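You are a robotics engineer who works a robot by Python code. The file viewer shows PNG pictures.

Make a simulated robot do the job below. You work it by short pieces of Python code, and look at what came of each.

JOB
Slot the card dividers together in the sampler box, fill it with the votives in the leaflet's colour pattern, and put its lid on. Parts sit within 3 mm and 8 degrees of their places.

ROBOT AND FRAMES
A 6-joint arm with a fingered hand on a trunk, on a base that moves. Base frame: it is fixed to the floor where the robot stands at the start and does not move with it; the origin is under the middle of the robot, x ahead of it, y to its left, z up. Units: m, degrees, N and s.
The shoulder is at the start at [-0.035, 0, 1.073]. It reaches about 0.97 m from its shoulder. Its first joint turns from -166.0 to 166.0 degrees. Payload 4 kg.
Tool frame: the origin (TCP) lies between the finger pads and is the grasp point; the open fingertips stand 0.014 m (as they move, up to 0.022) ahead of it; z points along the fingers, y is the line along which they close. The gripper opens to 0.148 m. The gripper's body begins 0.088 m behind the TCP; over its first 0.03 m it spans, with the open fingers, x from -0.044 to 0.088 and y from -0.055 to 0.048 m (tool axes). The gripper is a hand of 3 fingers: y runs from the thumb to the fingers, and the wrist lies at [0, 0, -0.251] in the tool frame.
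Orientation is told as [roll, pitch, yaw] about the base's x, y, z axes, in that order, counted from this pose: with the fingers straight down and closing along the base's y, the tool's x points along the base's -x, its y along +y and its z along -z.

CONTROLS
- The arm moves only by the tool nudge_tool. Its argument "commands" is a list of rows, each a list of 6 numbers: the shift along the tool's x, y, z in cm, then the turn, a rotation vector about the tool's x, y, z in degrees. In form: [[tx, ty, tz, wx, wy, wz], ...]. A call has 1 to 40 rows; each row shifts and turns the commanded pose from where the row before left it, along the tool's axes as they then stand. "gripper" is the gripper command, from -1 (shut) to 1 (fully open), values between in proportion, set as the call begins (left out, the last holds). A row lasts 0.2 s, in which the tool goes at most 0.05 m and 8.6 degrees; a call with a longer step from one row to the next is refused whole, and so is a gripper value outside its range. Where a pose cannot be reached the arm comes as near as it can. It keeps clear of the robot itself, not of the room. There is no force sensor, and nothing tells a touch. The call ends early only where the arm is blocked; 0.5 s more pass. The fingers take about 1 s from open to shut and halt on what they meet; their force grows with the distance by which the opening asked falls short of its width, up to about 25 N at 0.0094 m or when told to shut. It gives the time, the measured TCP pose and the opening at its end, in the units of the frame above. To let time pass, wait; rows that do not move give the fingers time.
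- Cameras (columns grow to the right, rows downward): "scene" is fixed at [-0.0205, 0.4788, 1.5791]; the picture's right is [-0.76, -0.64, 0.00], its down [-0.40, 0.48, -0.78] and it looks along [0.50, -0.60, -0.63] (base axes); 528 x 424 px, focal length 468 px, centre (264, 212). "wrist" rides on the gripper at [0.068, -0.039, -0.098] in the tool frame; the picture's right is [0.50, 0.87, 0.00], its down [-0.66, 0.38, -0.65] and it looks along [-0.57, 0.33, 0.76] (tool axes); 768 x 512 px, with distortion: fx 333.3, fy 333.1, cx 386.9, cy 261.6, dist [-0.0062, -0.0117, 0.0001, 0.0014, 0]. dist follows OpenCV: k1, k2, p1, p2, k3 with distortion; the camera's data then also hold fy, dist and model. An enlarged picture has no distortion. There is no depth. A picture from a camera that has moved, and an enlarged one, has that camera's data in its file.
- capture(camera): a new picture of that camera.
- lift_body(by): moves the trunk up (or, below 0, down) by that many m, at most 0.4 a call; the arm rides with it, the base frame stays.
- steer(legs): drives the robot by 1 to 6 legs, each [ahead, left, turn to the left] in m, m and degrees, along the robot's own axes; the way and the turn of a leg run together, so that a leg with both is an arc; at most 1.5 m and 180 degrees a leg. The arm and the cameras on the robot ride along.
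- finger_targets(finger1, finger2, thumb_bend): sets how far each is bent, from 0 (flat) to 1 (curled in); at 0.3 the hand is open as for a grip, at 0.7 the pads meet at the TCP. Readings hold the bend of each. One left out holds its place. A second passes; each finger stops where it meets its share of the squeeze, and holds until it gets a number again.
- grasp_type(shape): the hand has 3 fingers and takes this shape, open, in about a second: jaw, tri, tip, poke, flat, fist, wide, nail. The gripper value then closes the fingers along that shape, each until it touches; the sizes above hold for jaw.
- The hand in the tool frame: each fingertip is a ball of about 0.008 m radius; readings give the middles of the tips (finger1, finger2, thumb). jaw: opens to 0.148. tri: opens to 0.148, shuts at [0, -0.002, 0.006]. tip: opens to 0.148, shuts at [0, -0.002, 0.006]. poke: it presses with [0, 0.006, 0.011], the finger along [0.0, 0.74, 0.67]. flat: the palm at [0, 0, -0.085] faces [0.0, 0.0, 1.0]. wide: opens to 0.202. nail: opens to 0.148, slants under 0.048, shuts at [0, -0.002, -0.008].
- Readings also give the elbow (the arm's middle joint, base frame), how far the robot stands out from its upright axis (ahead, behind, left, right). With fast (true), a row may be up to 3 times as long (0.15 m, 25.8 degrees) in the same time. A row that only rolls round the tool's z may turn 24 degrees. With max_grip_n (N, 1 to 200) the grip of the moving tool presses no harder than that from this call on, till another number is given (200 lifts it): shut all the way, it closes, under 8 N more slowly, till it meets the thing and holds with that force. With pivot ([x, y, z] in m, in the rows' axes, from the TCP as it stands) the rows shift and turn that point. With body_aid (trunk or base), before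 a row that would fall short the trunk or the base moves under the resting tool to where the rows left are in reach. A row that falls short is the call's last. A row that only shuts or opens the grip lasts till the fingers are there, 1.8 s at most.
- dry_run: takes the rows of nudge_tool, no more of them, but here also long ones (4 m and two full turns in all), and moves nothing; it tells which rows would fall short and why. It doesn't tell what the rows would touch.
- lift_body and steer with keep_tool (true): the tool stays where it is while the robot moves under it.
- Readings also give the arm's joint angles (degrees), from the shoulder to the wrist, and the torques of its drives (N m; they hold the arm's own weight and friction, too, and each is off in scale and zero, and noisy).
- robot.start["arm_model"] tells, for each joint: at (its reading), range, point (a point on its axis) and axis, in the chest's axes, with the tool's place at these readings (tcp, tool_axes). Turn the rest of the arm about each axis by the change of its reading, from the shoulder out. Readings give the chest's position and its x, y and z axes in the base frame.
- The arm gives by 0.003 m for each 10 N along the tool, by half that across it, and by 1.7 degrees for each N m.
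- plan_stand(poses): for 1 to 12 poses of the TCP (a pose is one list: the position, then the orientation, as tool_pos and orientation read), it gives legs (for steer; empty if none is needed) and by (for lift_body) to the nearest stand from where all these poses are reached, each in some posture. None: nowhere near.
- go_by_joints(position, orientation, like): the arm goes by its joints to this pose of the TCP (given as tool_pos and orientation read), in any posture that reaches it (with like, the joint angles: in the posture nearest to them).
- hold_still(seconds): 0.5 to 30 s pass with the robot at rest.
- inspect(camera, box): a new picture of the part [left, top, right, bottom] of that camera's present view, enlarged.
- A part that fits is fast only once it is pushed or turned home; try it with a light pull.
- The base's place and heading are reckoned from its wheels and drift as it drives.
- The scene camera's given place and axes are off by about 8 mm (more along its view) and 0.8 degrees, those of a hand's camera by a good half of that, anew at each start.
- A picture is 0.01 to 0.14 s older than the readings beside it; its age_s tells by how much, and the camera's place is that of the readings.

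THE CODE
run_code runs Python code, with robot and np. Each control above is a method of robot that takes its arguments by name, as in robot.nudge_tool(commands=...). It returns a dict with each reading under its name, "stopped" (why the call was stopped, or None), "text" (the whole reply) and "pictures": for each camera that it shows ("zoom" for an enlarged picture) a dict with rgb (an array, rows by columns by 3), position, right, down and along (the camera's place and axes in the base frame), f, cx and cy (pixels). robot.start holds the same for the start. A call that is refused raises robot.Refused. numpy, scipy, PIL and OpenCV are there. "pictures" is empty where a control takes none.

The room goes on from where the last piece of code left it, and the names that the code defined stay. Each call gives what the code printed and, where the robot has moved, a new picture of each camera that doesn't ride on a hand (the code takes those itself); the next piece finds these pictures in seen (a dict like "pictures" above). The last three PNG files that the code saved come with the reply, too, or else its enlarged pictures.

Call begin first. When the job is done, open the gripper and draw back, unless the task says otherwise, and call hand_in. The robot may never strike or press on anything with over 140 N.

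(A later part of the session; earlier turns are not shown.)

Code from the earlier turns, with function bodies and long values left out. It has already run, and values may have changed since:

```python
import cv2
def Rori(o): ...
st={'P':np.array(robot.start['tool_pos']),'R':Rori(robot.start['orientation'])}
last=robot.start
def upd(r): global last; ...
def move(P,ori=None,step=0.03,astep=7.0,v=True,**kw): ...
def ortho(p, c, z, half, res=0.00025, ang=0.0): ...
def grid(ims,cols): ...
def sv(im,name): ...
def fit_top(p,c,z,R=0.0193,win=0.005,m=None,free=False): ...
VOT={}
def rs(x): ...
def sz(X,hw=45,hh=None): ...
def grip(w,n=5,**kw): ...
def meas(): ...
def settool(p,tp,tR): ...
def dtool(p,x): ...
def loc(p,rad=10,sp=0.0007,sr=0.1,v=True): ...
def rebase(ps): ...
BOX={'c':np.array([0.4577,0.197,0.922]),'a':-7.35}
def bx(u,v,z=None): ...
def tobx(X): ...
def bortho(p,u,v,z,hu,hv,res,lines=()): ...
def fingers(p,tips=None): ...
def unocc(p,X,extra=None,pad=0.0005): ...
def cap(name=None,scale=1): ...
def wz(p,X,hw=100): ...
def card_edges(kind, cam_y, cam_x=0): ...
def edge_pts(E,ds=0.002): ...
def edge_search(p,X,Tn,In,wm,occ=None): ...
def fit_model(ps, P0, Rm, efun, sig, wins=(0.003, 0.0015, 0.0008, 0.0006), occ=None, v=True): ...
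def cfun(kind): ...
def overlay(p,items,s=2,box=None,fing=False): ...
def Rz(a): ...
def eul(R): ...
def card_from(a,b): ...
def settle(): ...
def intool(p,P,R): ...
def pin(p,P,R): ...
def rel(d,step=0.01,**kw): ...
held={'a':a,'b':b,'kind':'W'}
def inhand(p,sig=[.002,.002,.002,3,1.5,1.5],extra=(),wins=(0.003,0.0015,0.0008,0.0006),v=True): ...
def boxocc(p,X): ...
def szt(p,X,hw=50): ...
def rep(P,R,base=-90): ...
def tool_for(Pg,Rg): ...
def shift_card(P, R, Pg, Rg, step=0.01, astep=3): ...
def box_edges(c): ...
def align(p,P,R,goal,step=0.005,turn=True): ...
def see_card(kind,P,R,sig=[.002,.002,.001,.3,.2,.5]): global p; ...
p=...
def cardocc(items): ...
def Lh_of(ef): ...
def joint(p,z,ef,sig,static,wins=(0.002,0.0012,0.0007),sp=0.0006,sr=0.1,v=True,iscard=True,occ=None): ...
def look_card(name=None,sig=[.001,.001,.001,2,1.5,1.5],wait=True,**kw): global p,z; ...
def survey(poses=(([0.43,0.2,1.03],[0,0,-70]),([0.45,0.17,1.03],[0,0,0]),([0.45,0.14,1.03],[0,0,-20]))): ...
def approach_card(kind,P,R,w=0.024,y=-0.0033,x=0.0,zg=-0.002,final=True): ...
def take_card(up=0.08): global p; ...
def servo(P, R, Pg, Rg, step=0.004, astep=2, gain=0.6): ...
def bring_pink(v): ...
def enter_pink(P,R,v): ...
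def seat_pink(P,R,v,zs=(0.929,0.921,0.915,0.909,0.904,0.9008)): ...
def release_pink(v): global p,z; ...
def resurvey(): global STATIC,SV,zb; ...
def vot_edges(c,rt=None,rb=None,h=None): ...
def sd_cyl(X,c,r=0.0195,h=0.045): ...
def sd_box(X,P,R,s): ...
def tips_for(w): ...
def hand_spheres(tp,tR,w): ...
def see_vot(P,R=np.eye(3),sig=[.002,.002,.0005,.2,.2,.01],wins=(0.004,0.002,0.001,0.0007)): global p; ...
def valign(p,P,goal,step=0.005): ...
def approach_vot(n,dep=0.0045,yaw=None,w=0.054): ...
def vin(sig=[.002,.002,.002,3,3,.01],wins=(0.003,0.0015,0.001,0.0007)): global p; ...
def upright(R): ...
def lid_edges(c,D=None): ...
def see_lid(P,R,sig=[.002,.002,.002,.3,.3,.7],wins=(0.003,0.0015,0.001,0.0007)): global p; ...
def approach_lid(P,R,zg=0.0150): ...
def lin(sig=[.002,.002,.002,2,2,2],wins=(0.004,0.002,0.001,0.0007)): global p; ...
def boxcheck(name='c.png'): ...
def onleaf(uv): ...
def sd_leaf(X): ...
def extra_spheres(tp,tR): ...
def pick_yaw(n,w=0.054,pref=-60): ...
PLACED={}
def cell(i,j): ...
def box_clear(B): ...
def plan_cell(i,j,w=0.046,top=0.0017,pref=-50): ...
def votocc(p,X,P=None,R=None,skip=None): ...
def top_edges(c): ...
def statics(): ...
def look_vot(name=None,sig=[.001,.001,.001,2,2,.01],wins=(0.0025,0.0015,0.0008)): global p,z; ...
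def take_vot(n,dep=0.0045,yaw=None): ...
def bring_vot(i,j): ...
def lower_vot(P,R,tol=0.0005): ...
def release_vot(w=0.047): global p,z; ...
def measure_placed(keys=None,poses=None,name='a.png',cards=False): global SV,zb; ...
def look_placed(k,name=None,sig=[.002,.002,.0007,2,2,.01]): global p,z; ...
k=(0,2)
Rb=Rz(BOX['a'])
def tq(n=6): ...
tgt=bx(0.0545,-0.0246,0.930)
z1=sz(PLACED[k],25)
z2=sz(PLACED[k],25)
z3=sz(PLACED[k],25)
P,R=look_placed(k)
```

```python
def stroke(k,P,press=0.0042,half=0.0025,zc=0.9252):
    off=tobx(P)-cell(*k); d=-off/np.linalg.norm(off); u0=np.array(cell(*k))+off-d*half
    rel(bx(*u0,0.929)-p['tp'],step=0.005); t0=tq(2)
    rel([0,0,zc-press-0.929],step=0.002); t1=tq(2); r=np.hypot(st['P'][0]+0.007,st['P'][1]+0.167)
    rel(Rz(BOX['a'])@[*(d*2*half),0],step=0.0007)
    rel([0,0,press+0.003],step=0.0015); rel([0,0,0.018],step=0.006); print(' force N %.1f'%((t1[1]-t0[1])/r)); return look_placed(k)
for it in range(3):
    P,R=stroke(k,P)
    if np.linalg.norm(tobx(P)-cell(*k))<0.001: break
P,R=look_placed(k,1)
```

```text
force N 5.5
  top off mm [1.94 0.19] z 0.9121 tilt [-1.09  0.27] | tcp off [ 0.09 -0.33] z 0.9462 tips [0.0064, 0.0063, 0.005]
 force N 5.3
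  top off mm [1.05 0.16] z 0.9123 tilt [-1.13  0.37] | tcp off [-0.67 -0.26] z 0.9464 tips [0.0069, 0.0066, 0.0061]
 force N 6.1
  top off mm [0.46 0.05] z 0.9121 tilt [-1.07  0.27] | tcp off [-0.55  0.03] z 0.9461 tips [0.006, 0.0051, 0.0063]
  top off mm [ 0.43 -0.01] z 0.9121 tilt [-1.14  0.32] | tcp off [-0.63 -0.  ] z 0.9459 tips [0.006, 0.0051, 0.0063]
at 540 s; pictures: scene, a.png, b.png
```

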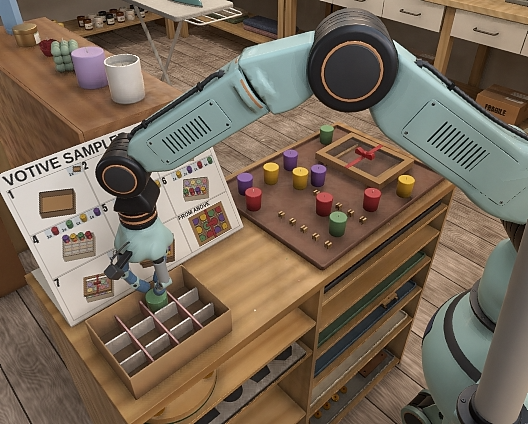

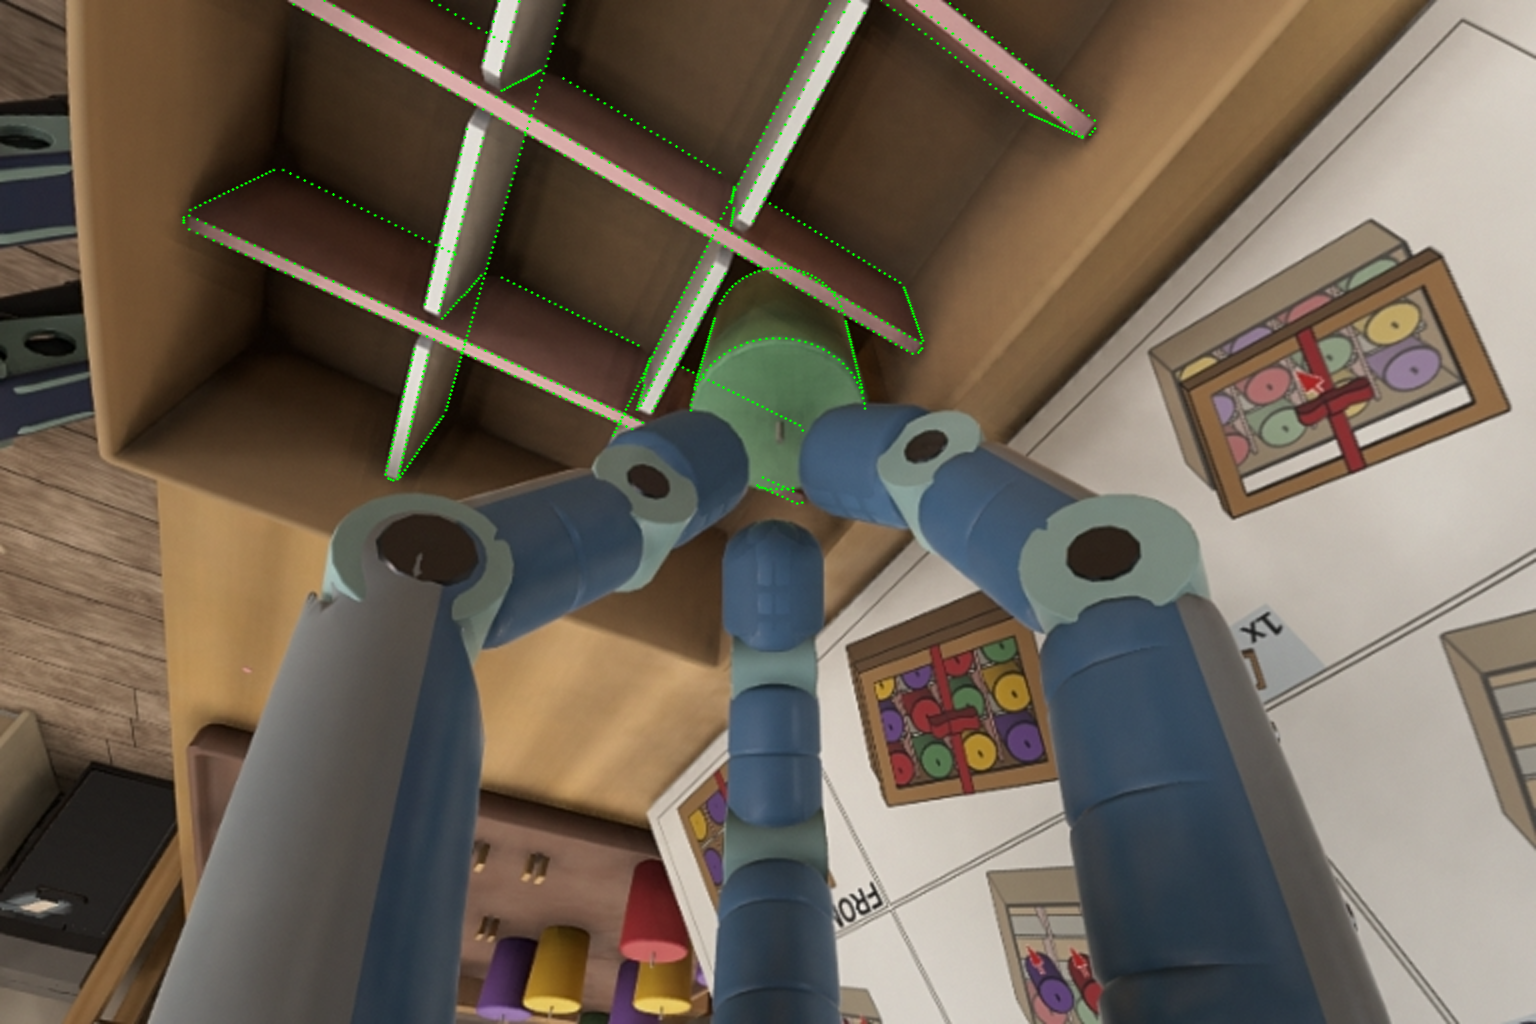

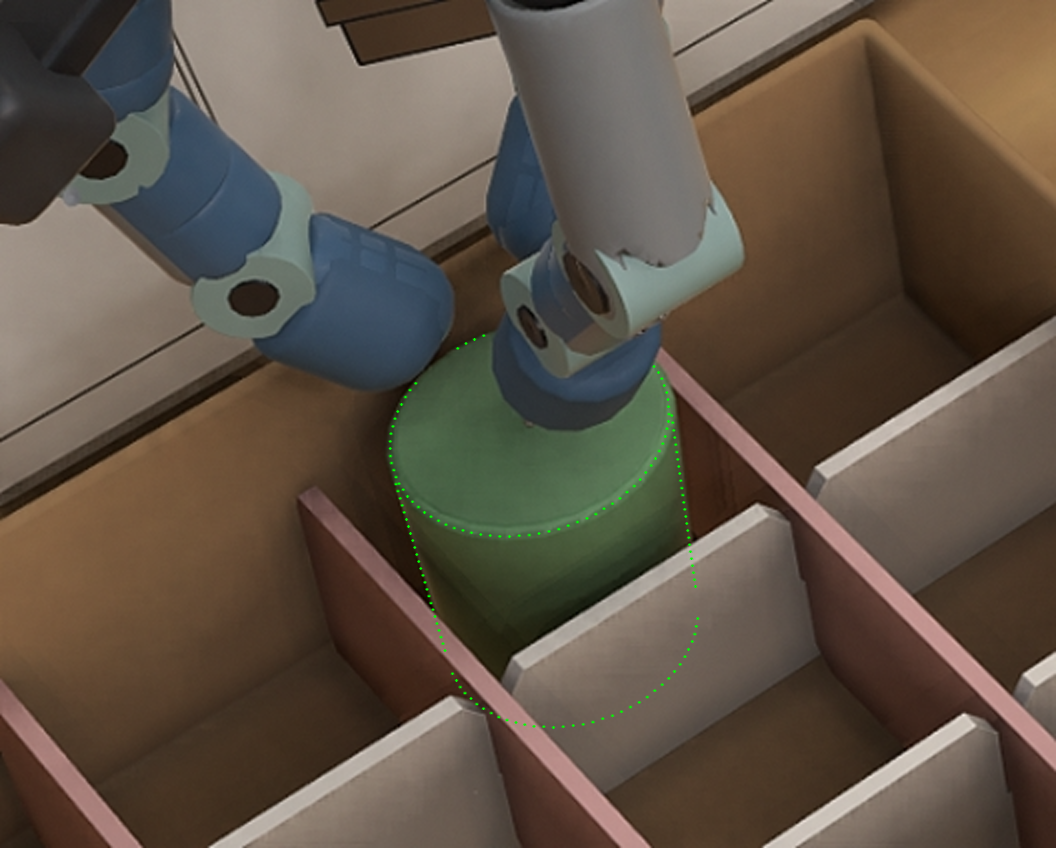

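```python
rel([0,0,0.04],step=0.02)
move([0.46,-0.1,0.99],[0,0,-70],v=False)
take_vot('Y2'); P,R=bring_vot(0,1); P,R=lower_vot(P,R)
grip(0,n=5,max_grip_n=2); P,R=look_vot(name=1)
```

```text
Y2 yaw -70.0 clear mm 13.7
fit n 26 inl 0.81 d mm [ 2.99 -2.35 -0.04] deg [-0.01 -0.   -0.  ] sd [0.34 0.36 0.43 0.2  0.2  0.01]
   in tool mm [-1.26  4.36 24.75] axis [ 0.01 -0.29]
fit n 38 inl 0.58 d mm [ 0.08 -1.89 -1.94] deg [-0.03  0.02 -0.  ] sd [0.39 0.43 0.46 0.2  0.2  0.01]
   in tool mm [-0.74 -0.11  3.58] axis [-0.02 -0.27]
fit n 38 inl 0.55 d mm [-0.58 -0.54 -1.62] deg [-0.01  0.01  0.  ] sd [0.43 0.4  0.48 0.2  0.2  0.01]
   in tool mm [-1.85 -1.03  1.89] axis [ 0.   -0.26]
grip 0 -> 0.0 [0.7, 0.7, 0.7] [[0.0062, 0.0038, 0.0057], [-0.0059, 0.0032, 0.0074], [0.0005, -0.0076, 0.0059]]
   in tool mm [-0.65 -0.42  1.46] axis [ 1.1  -0.69] w 0.0 tips z [0.0057, 0.0074, 0.0059]
   in tool mm [-0.94 -0.96  1.61] axis [2.75 0.99] w 0.0 tips z [0.0057, 0.0074, 0.0059]
Traceback (most recent call last):
  File "code84", line 4, in <module>
    take_vot('Y2'); P,R=bring_vot(0,1); P,R=lower_vot(P,R)
    ~~~~~~~~^^^^^^
  File "code76", line 21, in take_vot
    assert held['a'][2]<0.0035 and 0.032<last['gripper_width']<0.04,'bad grip'
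           ^^^^^^^^^^^^^^^^^^^^^^^^^^^^^^^^^^^^^^^^^^^^^^^^^^^^^^^^
AssertionError: bad grip
at 554 s; pictures: scene, a.png
```

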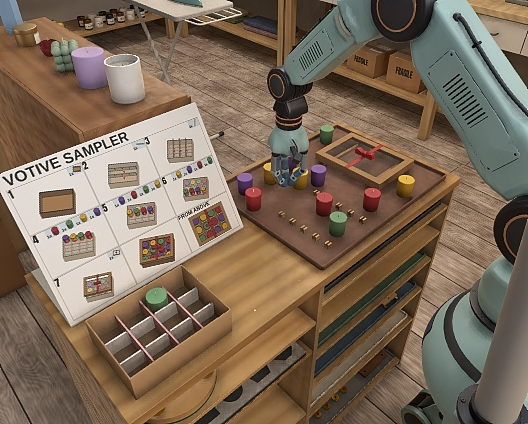

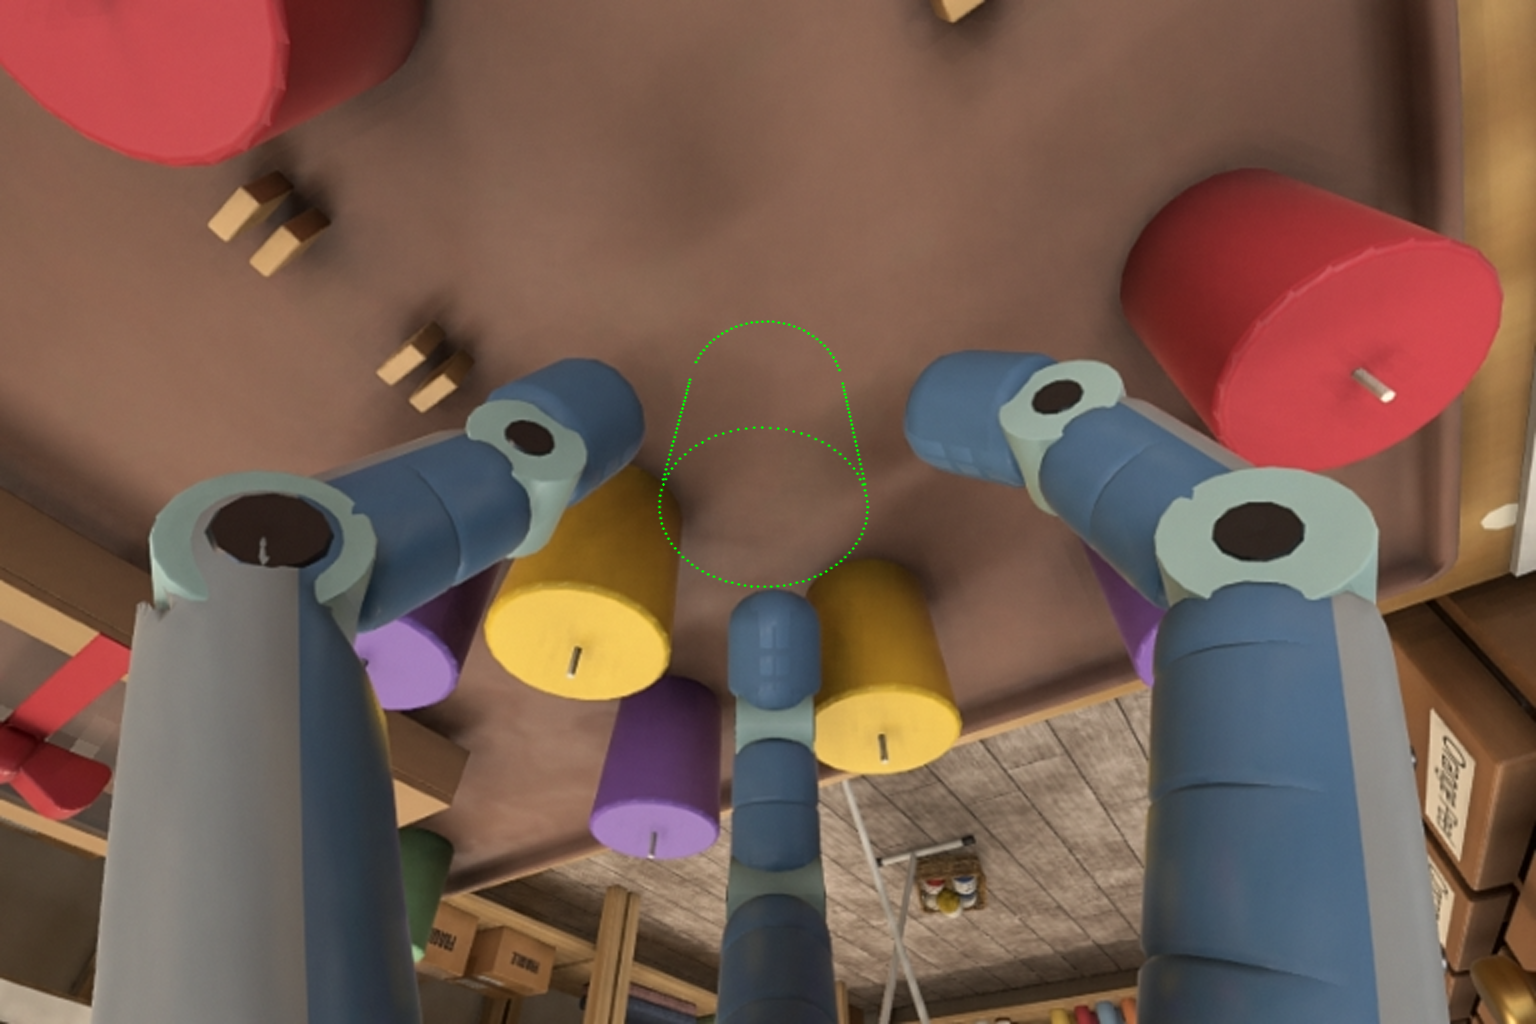

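```python
rel([0,0,0.09],step=0.02); grip(0.12,n=2)
def tray_survey():
    global TV
    TV=[]
    for P_,o in (([0.50,-0.27,1.08],[0,0,-55]),([0.42,-0.33,1.10],[0,0,-60]),([0.48,-0.42,1.08],[0,0,-70]),([0.40,-0.36,1.08],[0,0,-120])):
        move(P_,o,v=False); settle(); TV.append(cap())
    move([0.38,-0.02,1.05],[0,0,-60],v=False); TV.append(sz([0.5,-0.38,0.9],125))
    ims=[]
    for q in TV[:3]+TV[-1:]:
        im=ortho(q,(0.49,-0.38),0.914,(0.21,0.25),0.0007)
        for n,c in VOT.items():
            px=(int((0.25-(c[1]+0.38))/0.0007),int((0.21-(c[0]-0.49))/0.0007)); cv2.circle(im,px,28,(0,255,255),1); cv2.putText(im,n,(px[0]-12,px[1]+18),0,0.5,(255,255,255),1)
        ims.append(im)
    sv(grid(ims,2),'a.png')
tray_survey()
```

```text
grip 0.12 -> 0.1164 [0.38, 0.38, 0.39] [[0.0592, 0.0336, 0.0068], [-0.0585, 0.0342, 0.0059], [0.0001, -0.0679, 0.0059]]
at 567 s; pictures: scene, a.png
```

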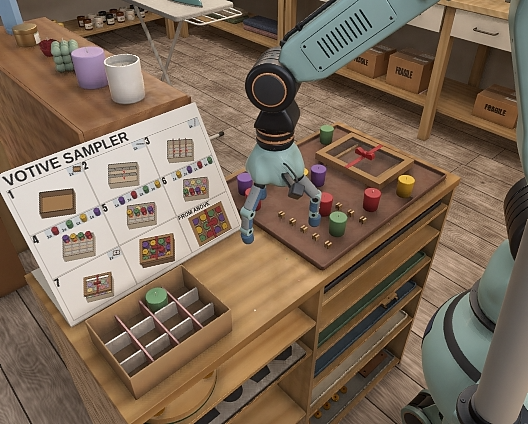

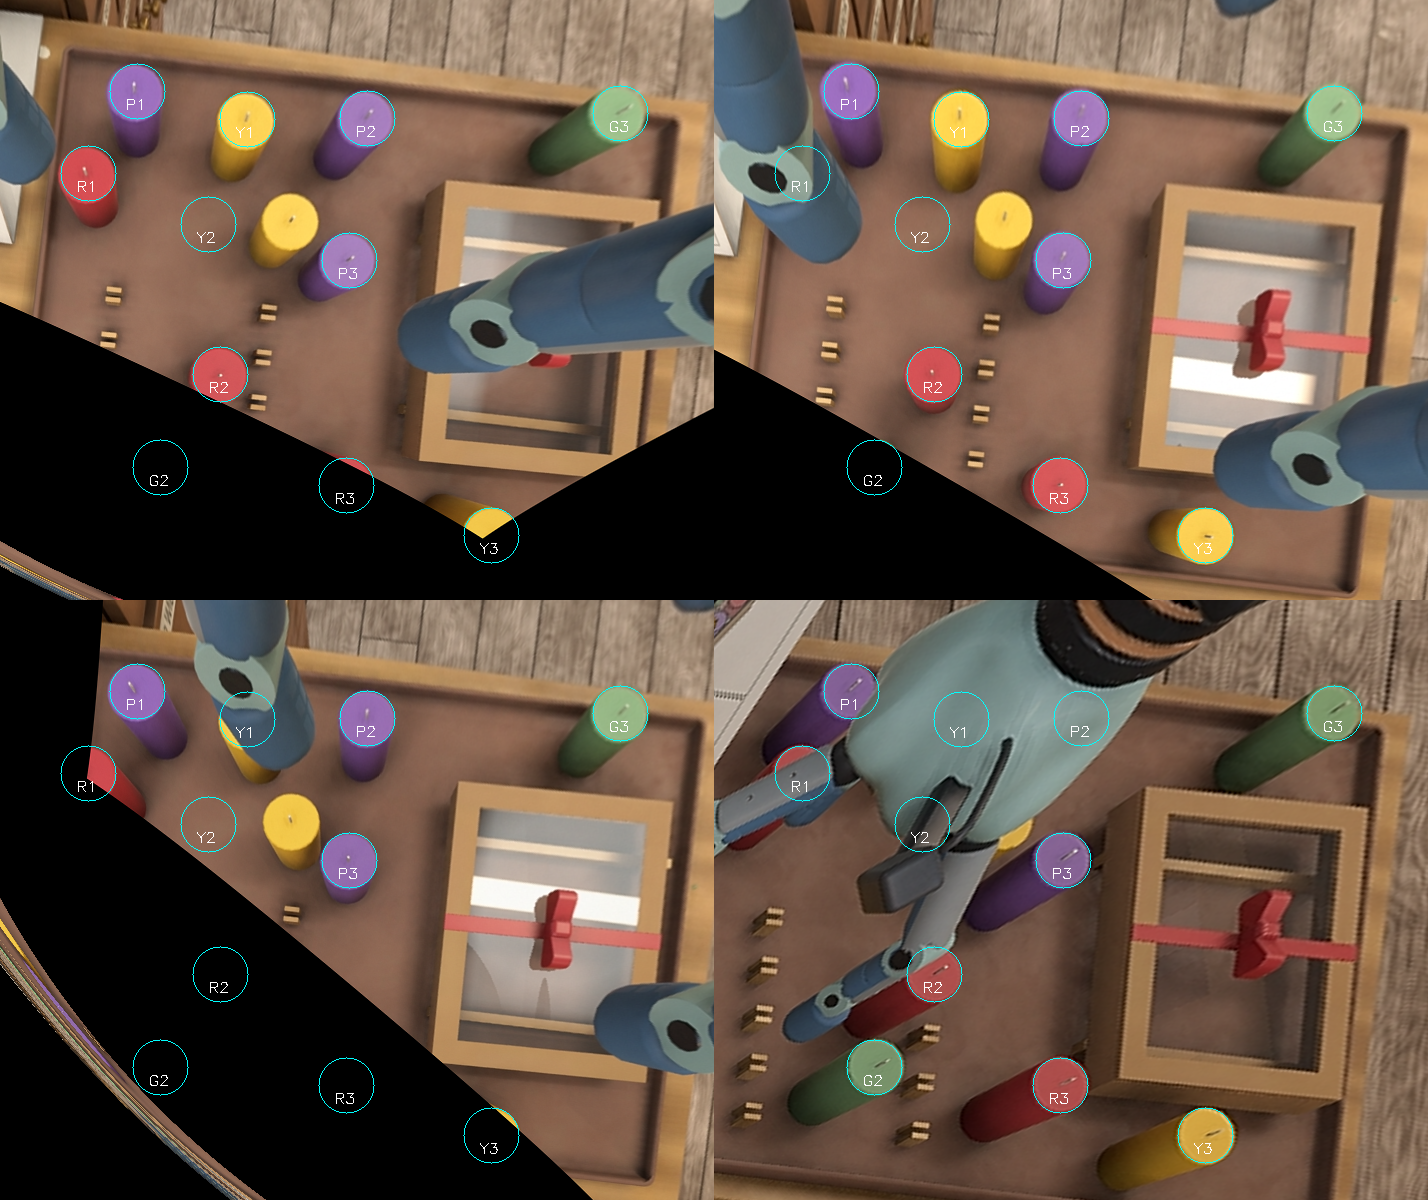

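```python
VOT['Y2']=np.mean([fit_top(q,(0.5446,-0.333),0.9136)[0] for q in TV[:3]],0); print(VOT['Y2'])
def nfit(p,P,R):
    Pm,Tn,In=edge_pts(vot_edges(R.T@(p['position']-P))); ok,q,n,sc=edge_search(p,P+Pm@R.T,Tn@R.T,In@R.T,0.0008); return int(ok.sum())
def approach_vot(n,dep=0.0045,yaw=None,w=0.054):
    yaw=pick_yaw(n,w) if yaw is None else yaw; c=VOT[n]; zg=0.006-dep
    if st['P'][2]<0.975: rel([0,0,0.98-st['P'][2]],step=0.02)
    if c[0]>0.53 and st['P'][1]>-0.15: move([0.47,-0.2,0.99],[0,0,yaw],v=False)
    move([c[0],c[1],0.985],[0,0,yaw],v=False,gripper=w/0.148*2-1)
    move([c[0],c[1],0.942],step=0.015,v=False); P,R=see_vot(c); sv(overlay(p,[(P,R,vot_edges)]),'a.png')
    assert nfit(p,P,R)>110,'votive not found'
    valign(p,P,[0,0,zg]); P,R=see_vot(P,sig=[.002,.002,.001,.2,.2,.01]); a,_=intool(p,P,R)
    if np.abs(a-[0,0,zg]).max()>0.0008: valign(p,P,[0,0,zg]); P,R=see_vot(P,sig=[.002,.002,.001,.2,.2,.01])
    held.update(kind='V',name=n); held['a'],held['b']=intool(p,P,R); sv(overlay(p,[(P,R,vot_edges)]),'a.png'); return P,R
take_vot('Y2'); P,R=bring_vot(0,1); P,R=lower_vot(P,R)
grip(0,n=5,max_grip_n=2); P,R=look_vot(name=1)
```

```text
[ 0.5455 -0.3335  0.9136]
Y2 yaw -90.0 clear mm 12.3
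fit n 162 inl 0.80 d mm [-0.6  -0.81  1.34] deg [-0.31 -0.27 -0.  ] sd [0.08 0.11 0.19 0.12 0.12 0.01]
   in tool mm [ 2.6   1.7  29.74] axis [ 0.32 -0.24]
fit n 161 inl 0.78 d mm [ 0.37  0.59 -0.08] deg [-0.31 -0.25  0.  ] sd [0.1  0.14 0.17 0.14 0.14 0.01]
   in tool mm [-0.14 -0.46  1.91] axis [ 0.29 -0.15]
grip 0 -> 0.0357 [0.61, 0.6, 0.6] [[0.0217, 0.0135, 0.0042], [-0.0231, 0.0128, 0.0055], [0.0001, -0.0247, 0.0054]]
   in tool mm [ 0.86 -0.07  0.88] axis [ 1.32 -0.61] w 0.0357 tips z [0.0042, 0.0055, 0.0054]
   in tool mm [0.63 0.12 1.16] axis [ 1.03 -0.44] w 0.0357 tips z [0.0042, 0.0055, 0.0054]
cell 0 1 yaw -90.0 top z 0.9316 fall mm 20.0
   in tool mm [ 1.4  -0.39  0.75] axis [ 1.46 -1.52] w 0.0356 tips z [0.0046, 0.0056, 0.0058]
  centre off mm [-1.82 -2.65] top z 0.9851 tilt [-1.71  1.37] | in tool [ 0.47 -0.47  1.68] [ 1.02 -1.8 ] w 0.0356
  centre off mm [0.62 0.01] top z 0.9545 tilt [ 1.29 -0.34] | in tool [0.42 0.14 1.63] [ 0.66 -0.56] w 0.0359
  centre off mm [-0.17  0.32] top z 0.9324 tilt [-0.73 -0.35] | in tool [ 0.64 -0.37  1.64] [ 0.63 -1.2 ] w 0.0363
grip 0 -> 0.037 [0.6, 0.6, 0.6] [[0.0232, 0.013, 0.0062], [-0.0235, 0.0126, 0.0057], [0.0006, -0.026, 0.0054]]
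  centre off mm [-0.09  0.06] top z 0.9323 tilt [-0.63  0.19] | in tool [ 0.61 -0.28  1.77] [ 1.18 -1.11] w 0.0363
at 592 s; pictures: scene, a.png, b.png
```

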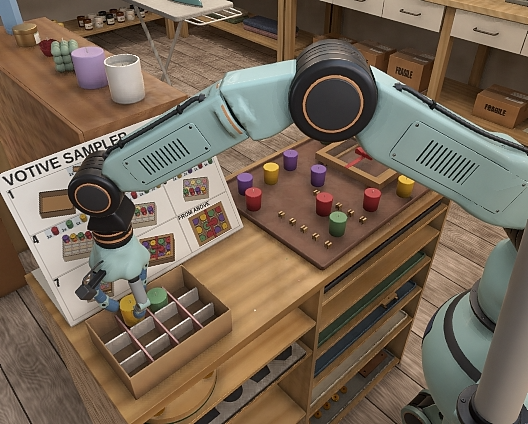

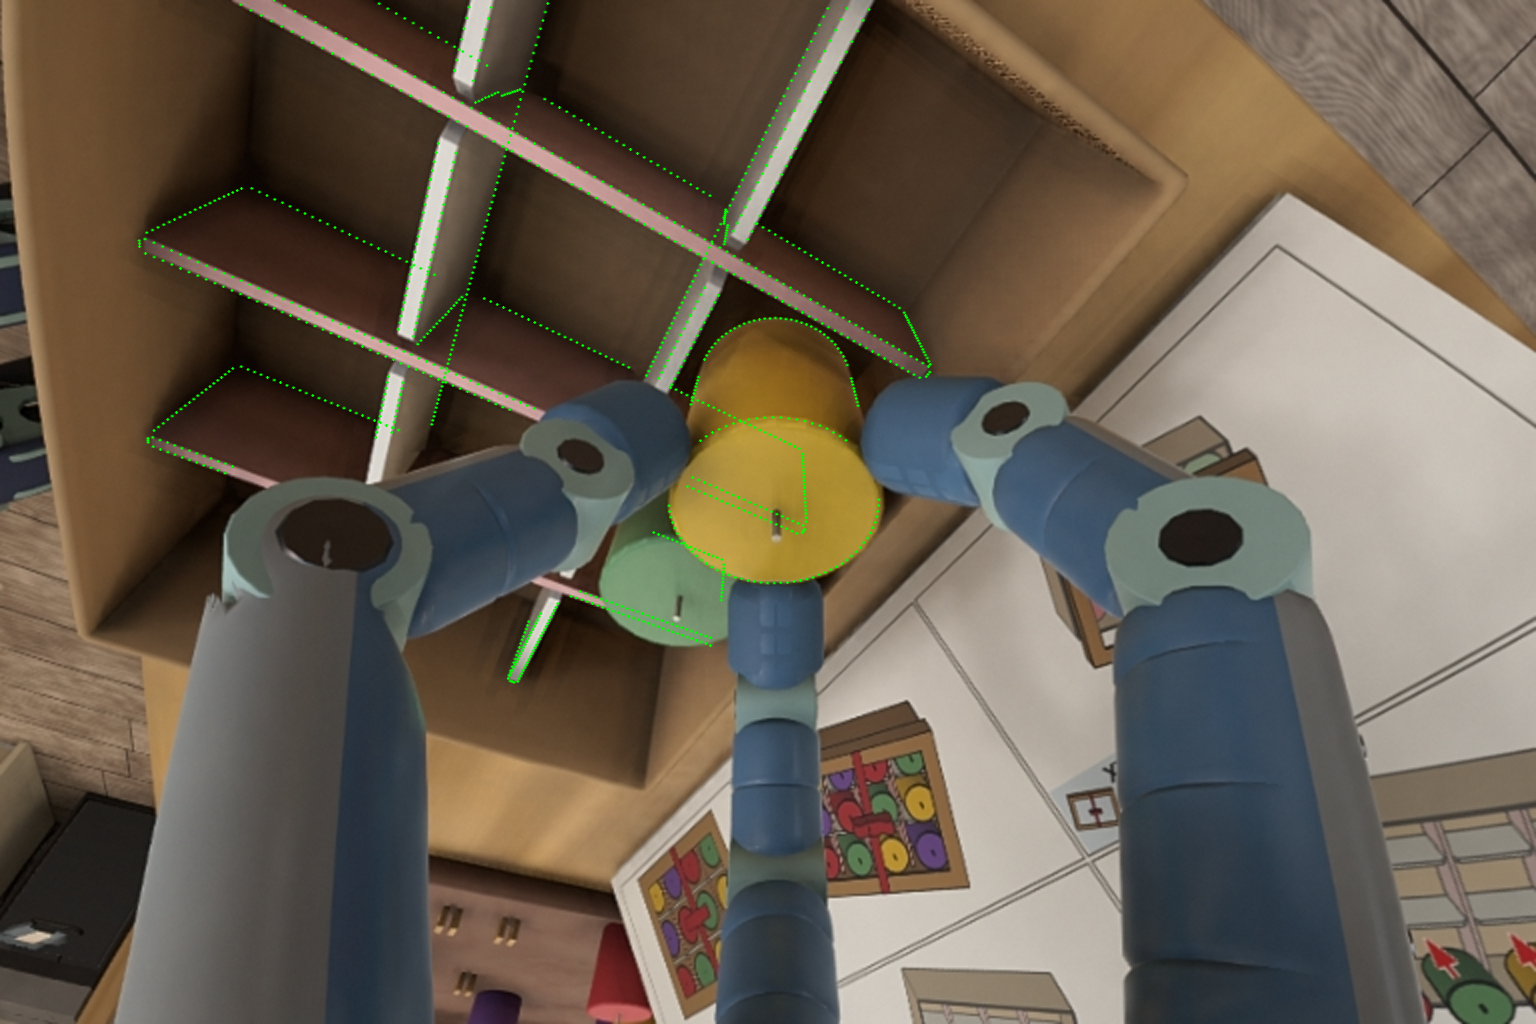

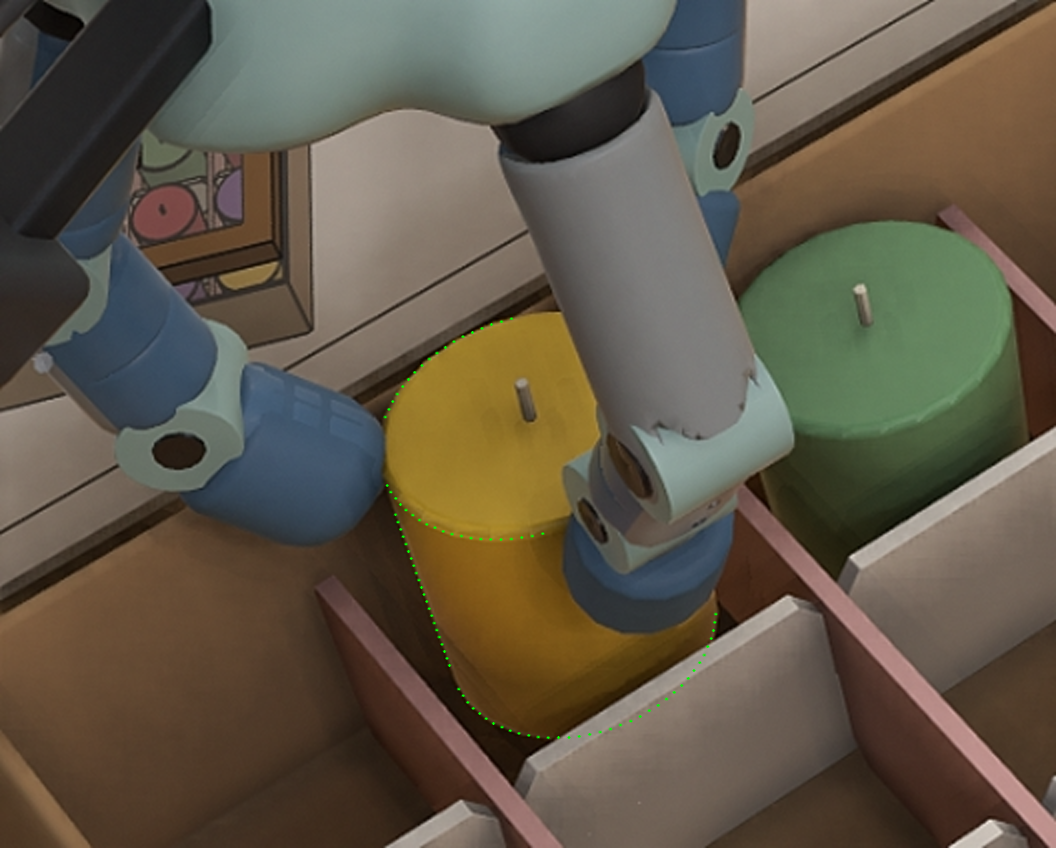

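```python
import inspect as _i
P,R=release_vot()
print(P,R)
```

```text
grip 0.047 -> 0.0453 [0.57, 0.57, 0.58] [[0.027, 0.016, 0.0066], [-0.0269, 0.0157, 0.0057], [0.0002, -0.0308, 0.0058]]
  centre off mm [3.39 1.02] top z 0.9125 tilt [-1.47  0.78] | in tool [ 1.43  3.15 21.67] [ 1.73 -1.94] w 0.0453
[0.5149 0.2165 0.9125] [[ 0.9997  0.0006 -0.0237]
 [-0.0002  0.9999  0.0167]
 [ 0.0237 -0.0167  0.9996]]
at 597 s; pictures: scene, a.png, b.png
```

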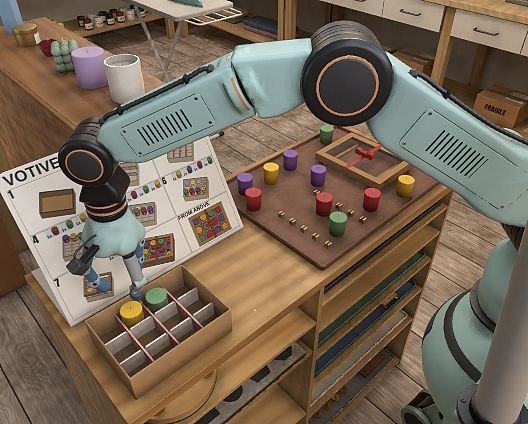

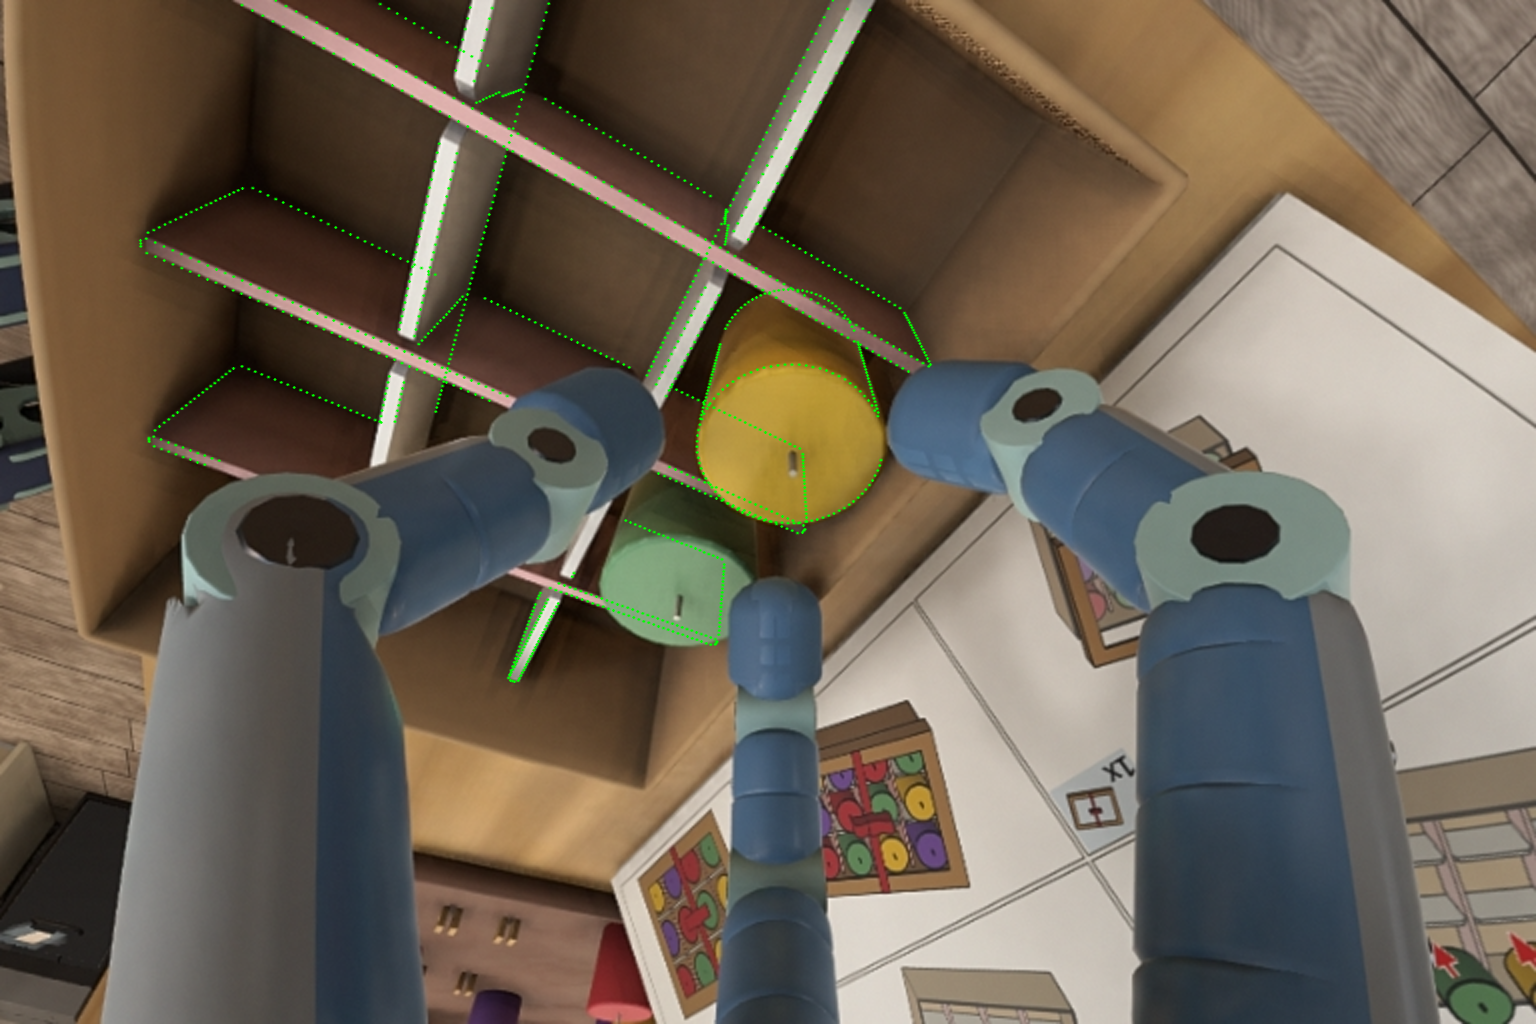

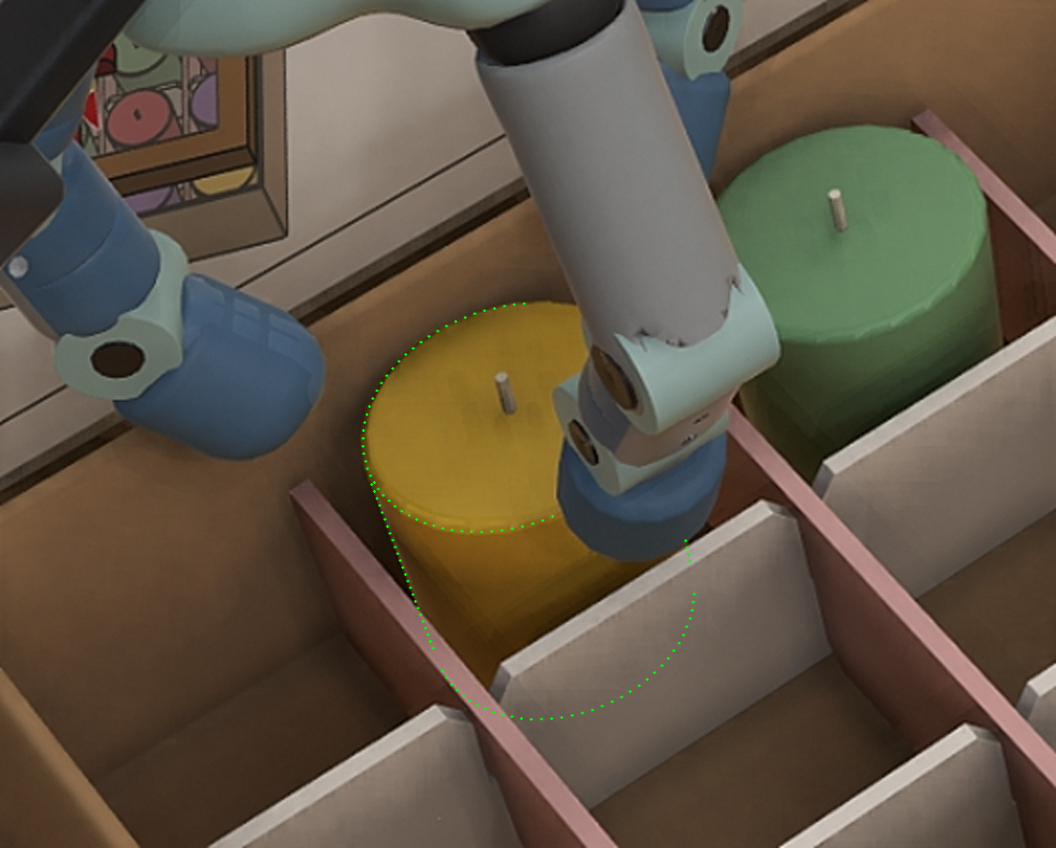

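```python
def fix(k,yb,w=0.012,tol=0.0008,nmax=8,leave=True):
    move([*PLACED[k][:2],0.985],[0,0,yb+BOX['a']],gripper=w/0.148*2-1,v=False); grip(w,n=3)
    move([*PLACED[k][:2],0.945],step=0.012,v=False)
    P,R=look_placed(k)
    for n in range(nmax):
        if np.linalg.norm(tobx(P)-cell(*k))<tol: break
        P,R=stroke(k,P)
    if leave: rel([0,0,0.985-st['P'][2]],step=0.02)
    return P,R
P,R=fix((0,1),-90,nmax=5)
```

```text
grip 0.012 -> 0.0146 [0.67, 0.67, 0.66] [[0.0122, 0.006, 0.0043], [-0.012, 0.0066, 0.0056], [-0.0004, -0.0139, 0.0045]]
  top off mm [2.89 1.3 ] z 0.9121 tilt [-1.51  0.84] | tcp off [ 0.82 -2.3 ] z 0.9472 tips [0.0064, 0.0062, 0.0061]
 force N 6.0
  top off mm [2.15 0.48] z 0.9118 tilt [-1.19  0.73] | tcp off [0.77 0.19] z 0.9459 tips [0.0058, 0.0057, 0.0063]
 force N 6.4
  top off mm [0.6  0.38] z 0.9119 tilt [-1.25  0.77] | tcp off [0.63 0.75] z 0.9459 tips [0.0056, 0.0056, 0.0051]
at 620 s; pictures: scene, 1039_zoom.png, 1051_zoom.png, 1063_zoom.png
```

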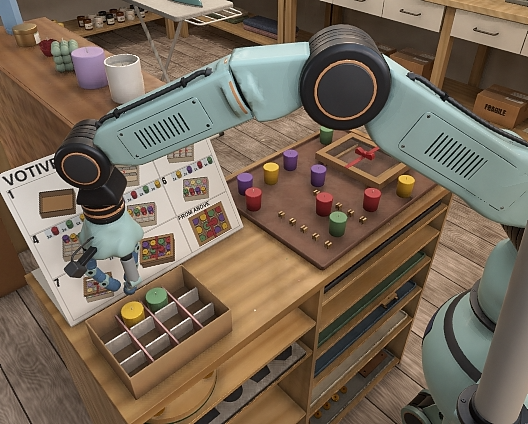

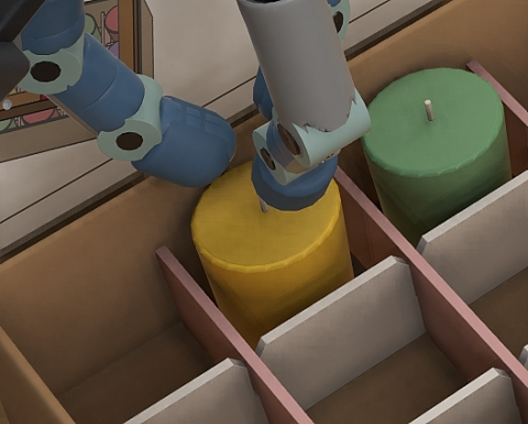

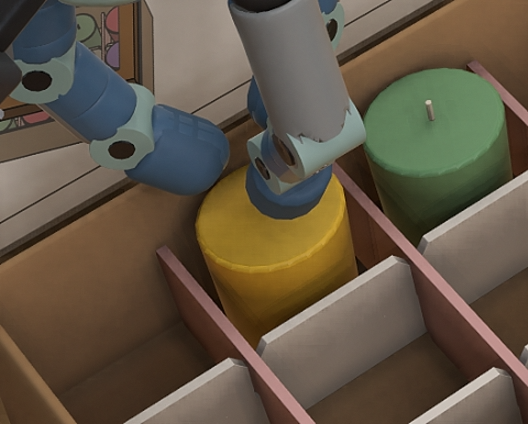

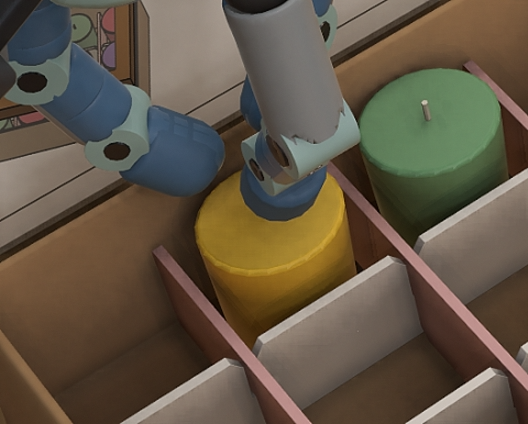

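```python
BIAS=np.array([-0.0005,-0.0022])
def plan_cell(i,j,w=0.046,top=0.0017,pref=-50,bias=True):
    out=[]
    for yb in np.arange(-105,16,5.):
        Rt=Rori([0,0,yb+BOX['a']]); b=Rt@[*BIAS,0] if bias else np.zeros(3)
        B0=hand_spheres(np.zeros(3),Rt,w); B0[:,3]=np.minimum(B0[:,3]-0.0006,0.0105)
        for zt in np.arange(0.9116,0.94,0.0005):
            B=B0.copy(); B[:,:3]+=bx(*cell(i,j),zt+top)+b
            if box_clear(B)>0.0003: break
        out.append((zt+abs(yb-pref)*2e-6,zt,yb))
    print([(int(o[2]),round((o[1]-0.9116)*1000,1)) for o in out])
    _,zt,yb=min(out); print('cell',i,j,'yaw',yb,'top z %.4f'%zt,'fall mm %.1f'%((zt-0.9116)*1000)); return yb,zt
for c in [(0,3),(0,0),(1,0),(1,3),(2,0),(2,1),(2,3)]: plan_cell(*c)
```

```text
[(-105, np.float64(23.0)), (-100, np.float64(22.5)), (-95, np.float64(23.0)), (-90, np.float64(23.5)), (-85, np.float64(23.5)), (-80, np.float64(23.5)), (-75, np.float64(23.5)), (-70, np.float64(23.5)), (-65, np.float64(23.5)), (-60, np.float64(23.5)), (-55, np.float64(23.5)), (-50, np.float64(23.5)), (-45, np.float64(23.5)), (-40, np.float64(23.5)), (-35, np.float64(23.5)), (-30, np.float64(23.0)), (-25, np.float64(22.0)), (-20, np.float64(22.0)), (-15, np.float64(22.5)), (-10, np.float64(22.5)), (-5, np.float64(23.0)), (0, np.float64(23.5)), (5, np.float64(23.5)), (10, np.float64(23.5)), (15, np.float64(23.5))]
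cell 0 3 yaw -25.0 top z 0.9336 fall mm 22.0
[(-105, np.float64(23.5)), (-100, np.float64(23.5)), (-95, np.float64(23.5)), (-90, np.float64(23.5)), (-85, np.float64(23.5)), (-80, np.float64(23.0)), (-75, np.float64(23.0)), (-70, np.float64(23.5)), (-65, np.float64(23.5)), (-60, np.float64(23.5)), (-55, np.float64(23.5)), (-50, np.float64(23.0)), (-45, np.float64(23.0)), (-40, np.float64(23.5)), (-35, np.float64(23.5)), (-30, np.float64(23.5)), (-25, np.float64(23.5)), (-20, np.float64(23.5)), (-15, np.float64(23.0)), (-10, np.float64(22.5)), (-5, np.float64(23.0)), (0, np.float64(23.5)), (5, np.float64(23.5)), (10, np.float64(23.5)), (15, np.float64(23.5))]
cell 0 0 yaw -10.0 top z 0.9341 fall mm 22.5
[(-105, np.float64(23.5)), (-100, np.float64(23.5)), (-95, np.float64(23.5)), (-90, np.float64(23.5)), (-85, np.float64(23.5)), (-80, np.float64(23.0)), (-75, np.float64(23.0)), (-70, np.float64(22.5)), (-65, np.float64(22.5)), (-60, np.float64(22.5)), (-55, np.float64(22.5)), (-50, np.float64(23.0)), (-45, np.float64(23.0)), (-40, np.float64(23.5)), (-35, np.float64(23.5)), (-30, np.float64(23.5)), (-25, np.float64(23.5)), (-20, np.float64(23.5)), (-15, np.float64(23.0)), (-10, np.float64(22.0)), (-5, np.float64(20.0)), (0, np.float64(15.0)), (5, np.float64(20.0)), (10, np.float64(22.0)), (15, np.float64(23.0))]
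cell 1 0 yaw 0.0 top z 0.9266 fall mm 15.0
[(-105, np.float64(22.5)), (-100, np.float64(22.5)), (-95, np.float64(23.0)), (-90, np.float64(23.5)), (-85, np.float64(23.5)), (-80, np.float64(23.5)), (-75, np.float64(23.5)), (-70, np.float64(23.5)), (-65, np.float64(22.5)), (-60, np.float64(21.5)), (-55, np.float64(23.0)), (-50, np.float64(23.5)), (-45, np.float64(23.5)), (-40, np.float64(23.5)), (-35, np.float64(23.5)), (-30, np.float64(23.0)), (-25, np.float64(22.0)), (-20, np.float64(21.5)), (-15, np.float64(20.5)), (-10, np.float64(20.0)), (-5, np.float64(19.5)), (0, np.float64(19.5)), (5, np.float64(19.5)), (10, np.float64(20.5)), (15, np.float64(21.0))]
cell 1 3 yaw -5.0 top z 0.9311 fall mm 19.5
[(-105, np.float64(23.5)), (-100, np.float64(23.5)), (-95, np.float64(23.5)), (-90, np.float64(23.5)), (-85, np.float64(23.5)), (-80, np.float64(23.0)), (-75, np.float64(23.0)), (-70, np.float64(22.5)), (-65, np.float64(22.5)), (-60, np.float64(23.0)), (-55, np.float64(23.5)), (-50, np.float64(23.5)), (-45, np.float64(23.5)), (-40, np.float64(23.5)), (-35, np.float64(23.5)), (-30, np.float64(23.5)), (-25, np.float64(23.5)), (-20, np.float64(23.5)), (-15, np.float64(23.5)), (-10, np.float64(23.5)), (-5, np.float64(23.5)), (0, np.float64(23.5)), (5, np.float64(23.5)), (10, np.float64(23.0)), (15, np.float64(23.0))]
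cell 2 0 yaw -65.0 top z 0.9341 fall mm 22.5
[(-105, np.float64(20.5)), (-100, np.float64(20.0)), (-95, np.float64(19.5)), (-90, np.float64(19.5)), (-85, np.float64(19.5)), (-80, np.float64(20.5)), (-75, np.float64(21.0)), (-70, np.float64(21.5)), (-65, np.float64(22.5)), (-60, np.float64(23.0)), (-55, np.float64(23.5)), (-50, np.float64(23.5)), (-45, np.float64(23.5)), (-40, np.float64(23.5)), (-35, np.float64(22.5)), (-30, np.float64(20.5)), (-25, np.float64(22.0)), (-20, np.float64(23.0)), (-15, np.float64(23.5)), (-10, np.float64(23.5)), (-5, np.float64(23.5)), (0, np.float64(23.5)), (5, np.float64(23.5)), (10, np.float64(23.0)), (15, np.float64(23.0))]
cell 2 1 yaw -85.0 top z 0.9311 fall mm 19.5
[(-105, np.float64(22.5)), (-100, np.float64(22.5)), (-95, np.float64(23.0)), (-90, np.float64(23.5)), (-85, np.float64(23.5)), (-80, np.float64(23.5)), (-75, np.float64(23.5)), (-70, np.float64(23.5)), (-65, np.float64(22.5)), (-60, np.float64(23.0)), (-55, np.float64(23.5)), (-50, np.float64(23.5)), (-45, np.float64(23.5)), (-40, np.float64(23.5)), (-35, np.float64(23.5)), (-30, np.float64(23.0)), (-25, np.float64(22.0)), (-20, np.float64(23.0)), (-15, np.float64(23.5)), (-10, np.float64(23.5)), (-5, np.float64(23.5)), (0, np.float64(23.5)), (5, np.float64(23.5)), (10, np.float64(23.0)), (15, np.float64(23.0))]
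cell 2 3 yaw -25.0 top z 0.9336 fall mm 22.0
at 620 s; pictures: none, as the robot has not moved
```

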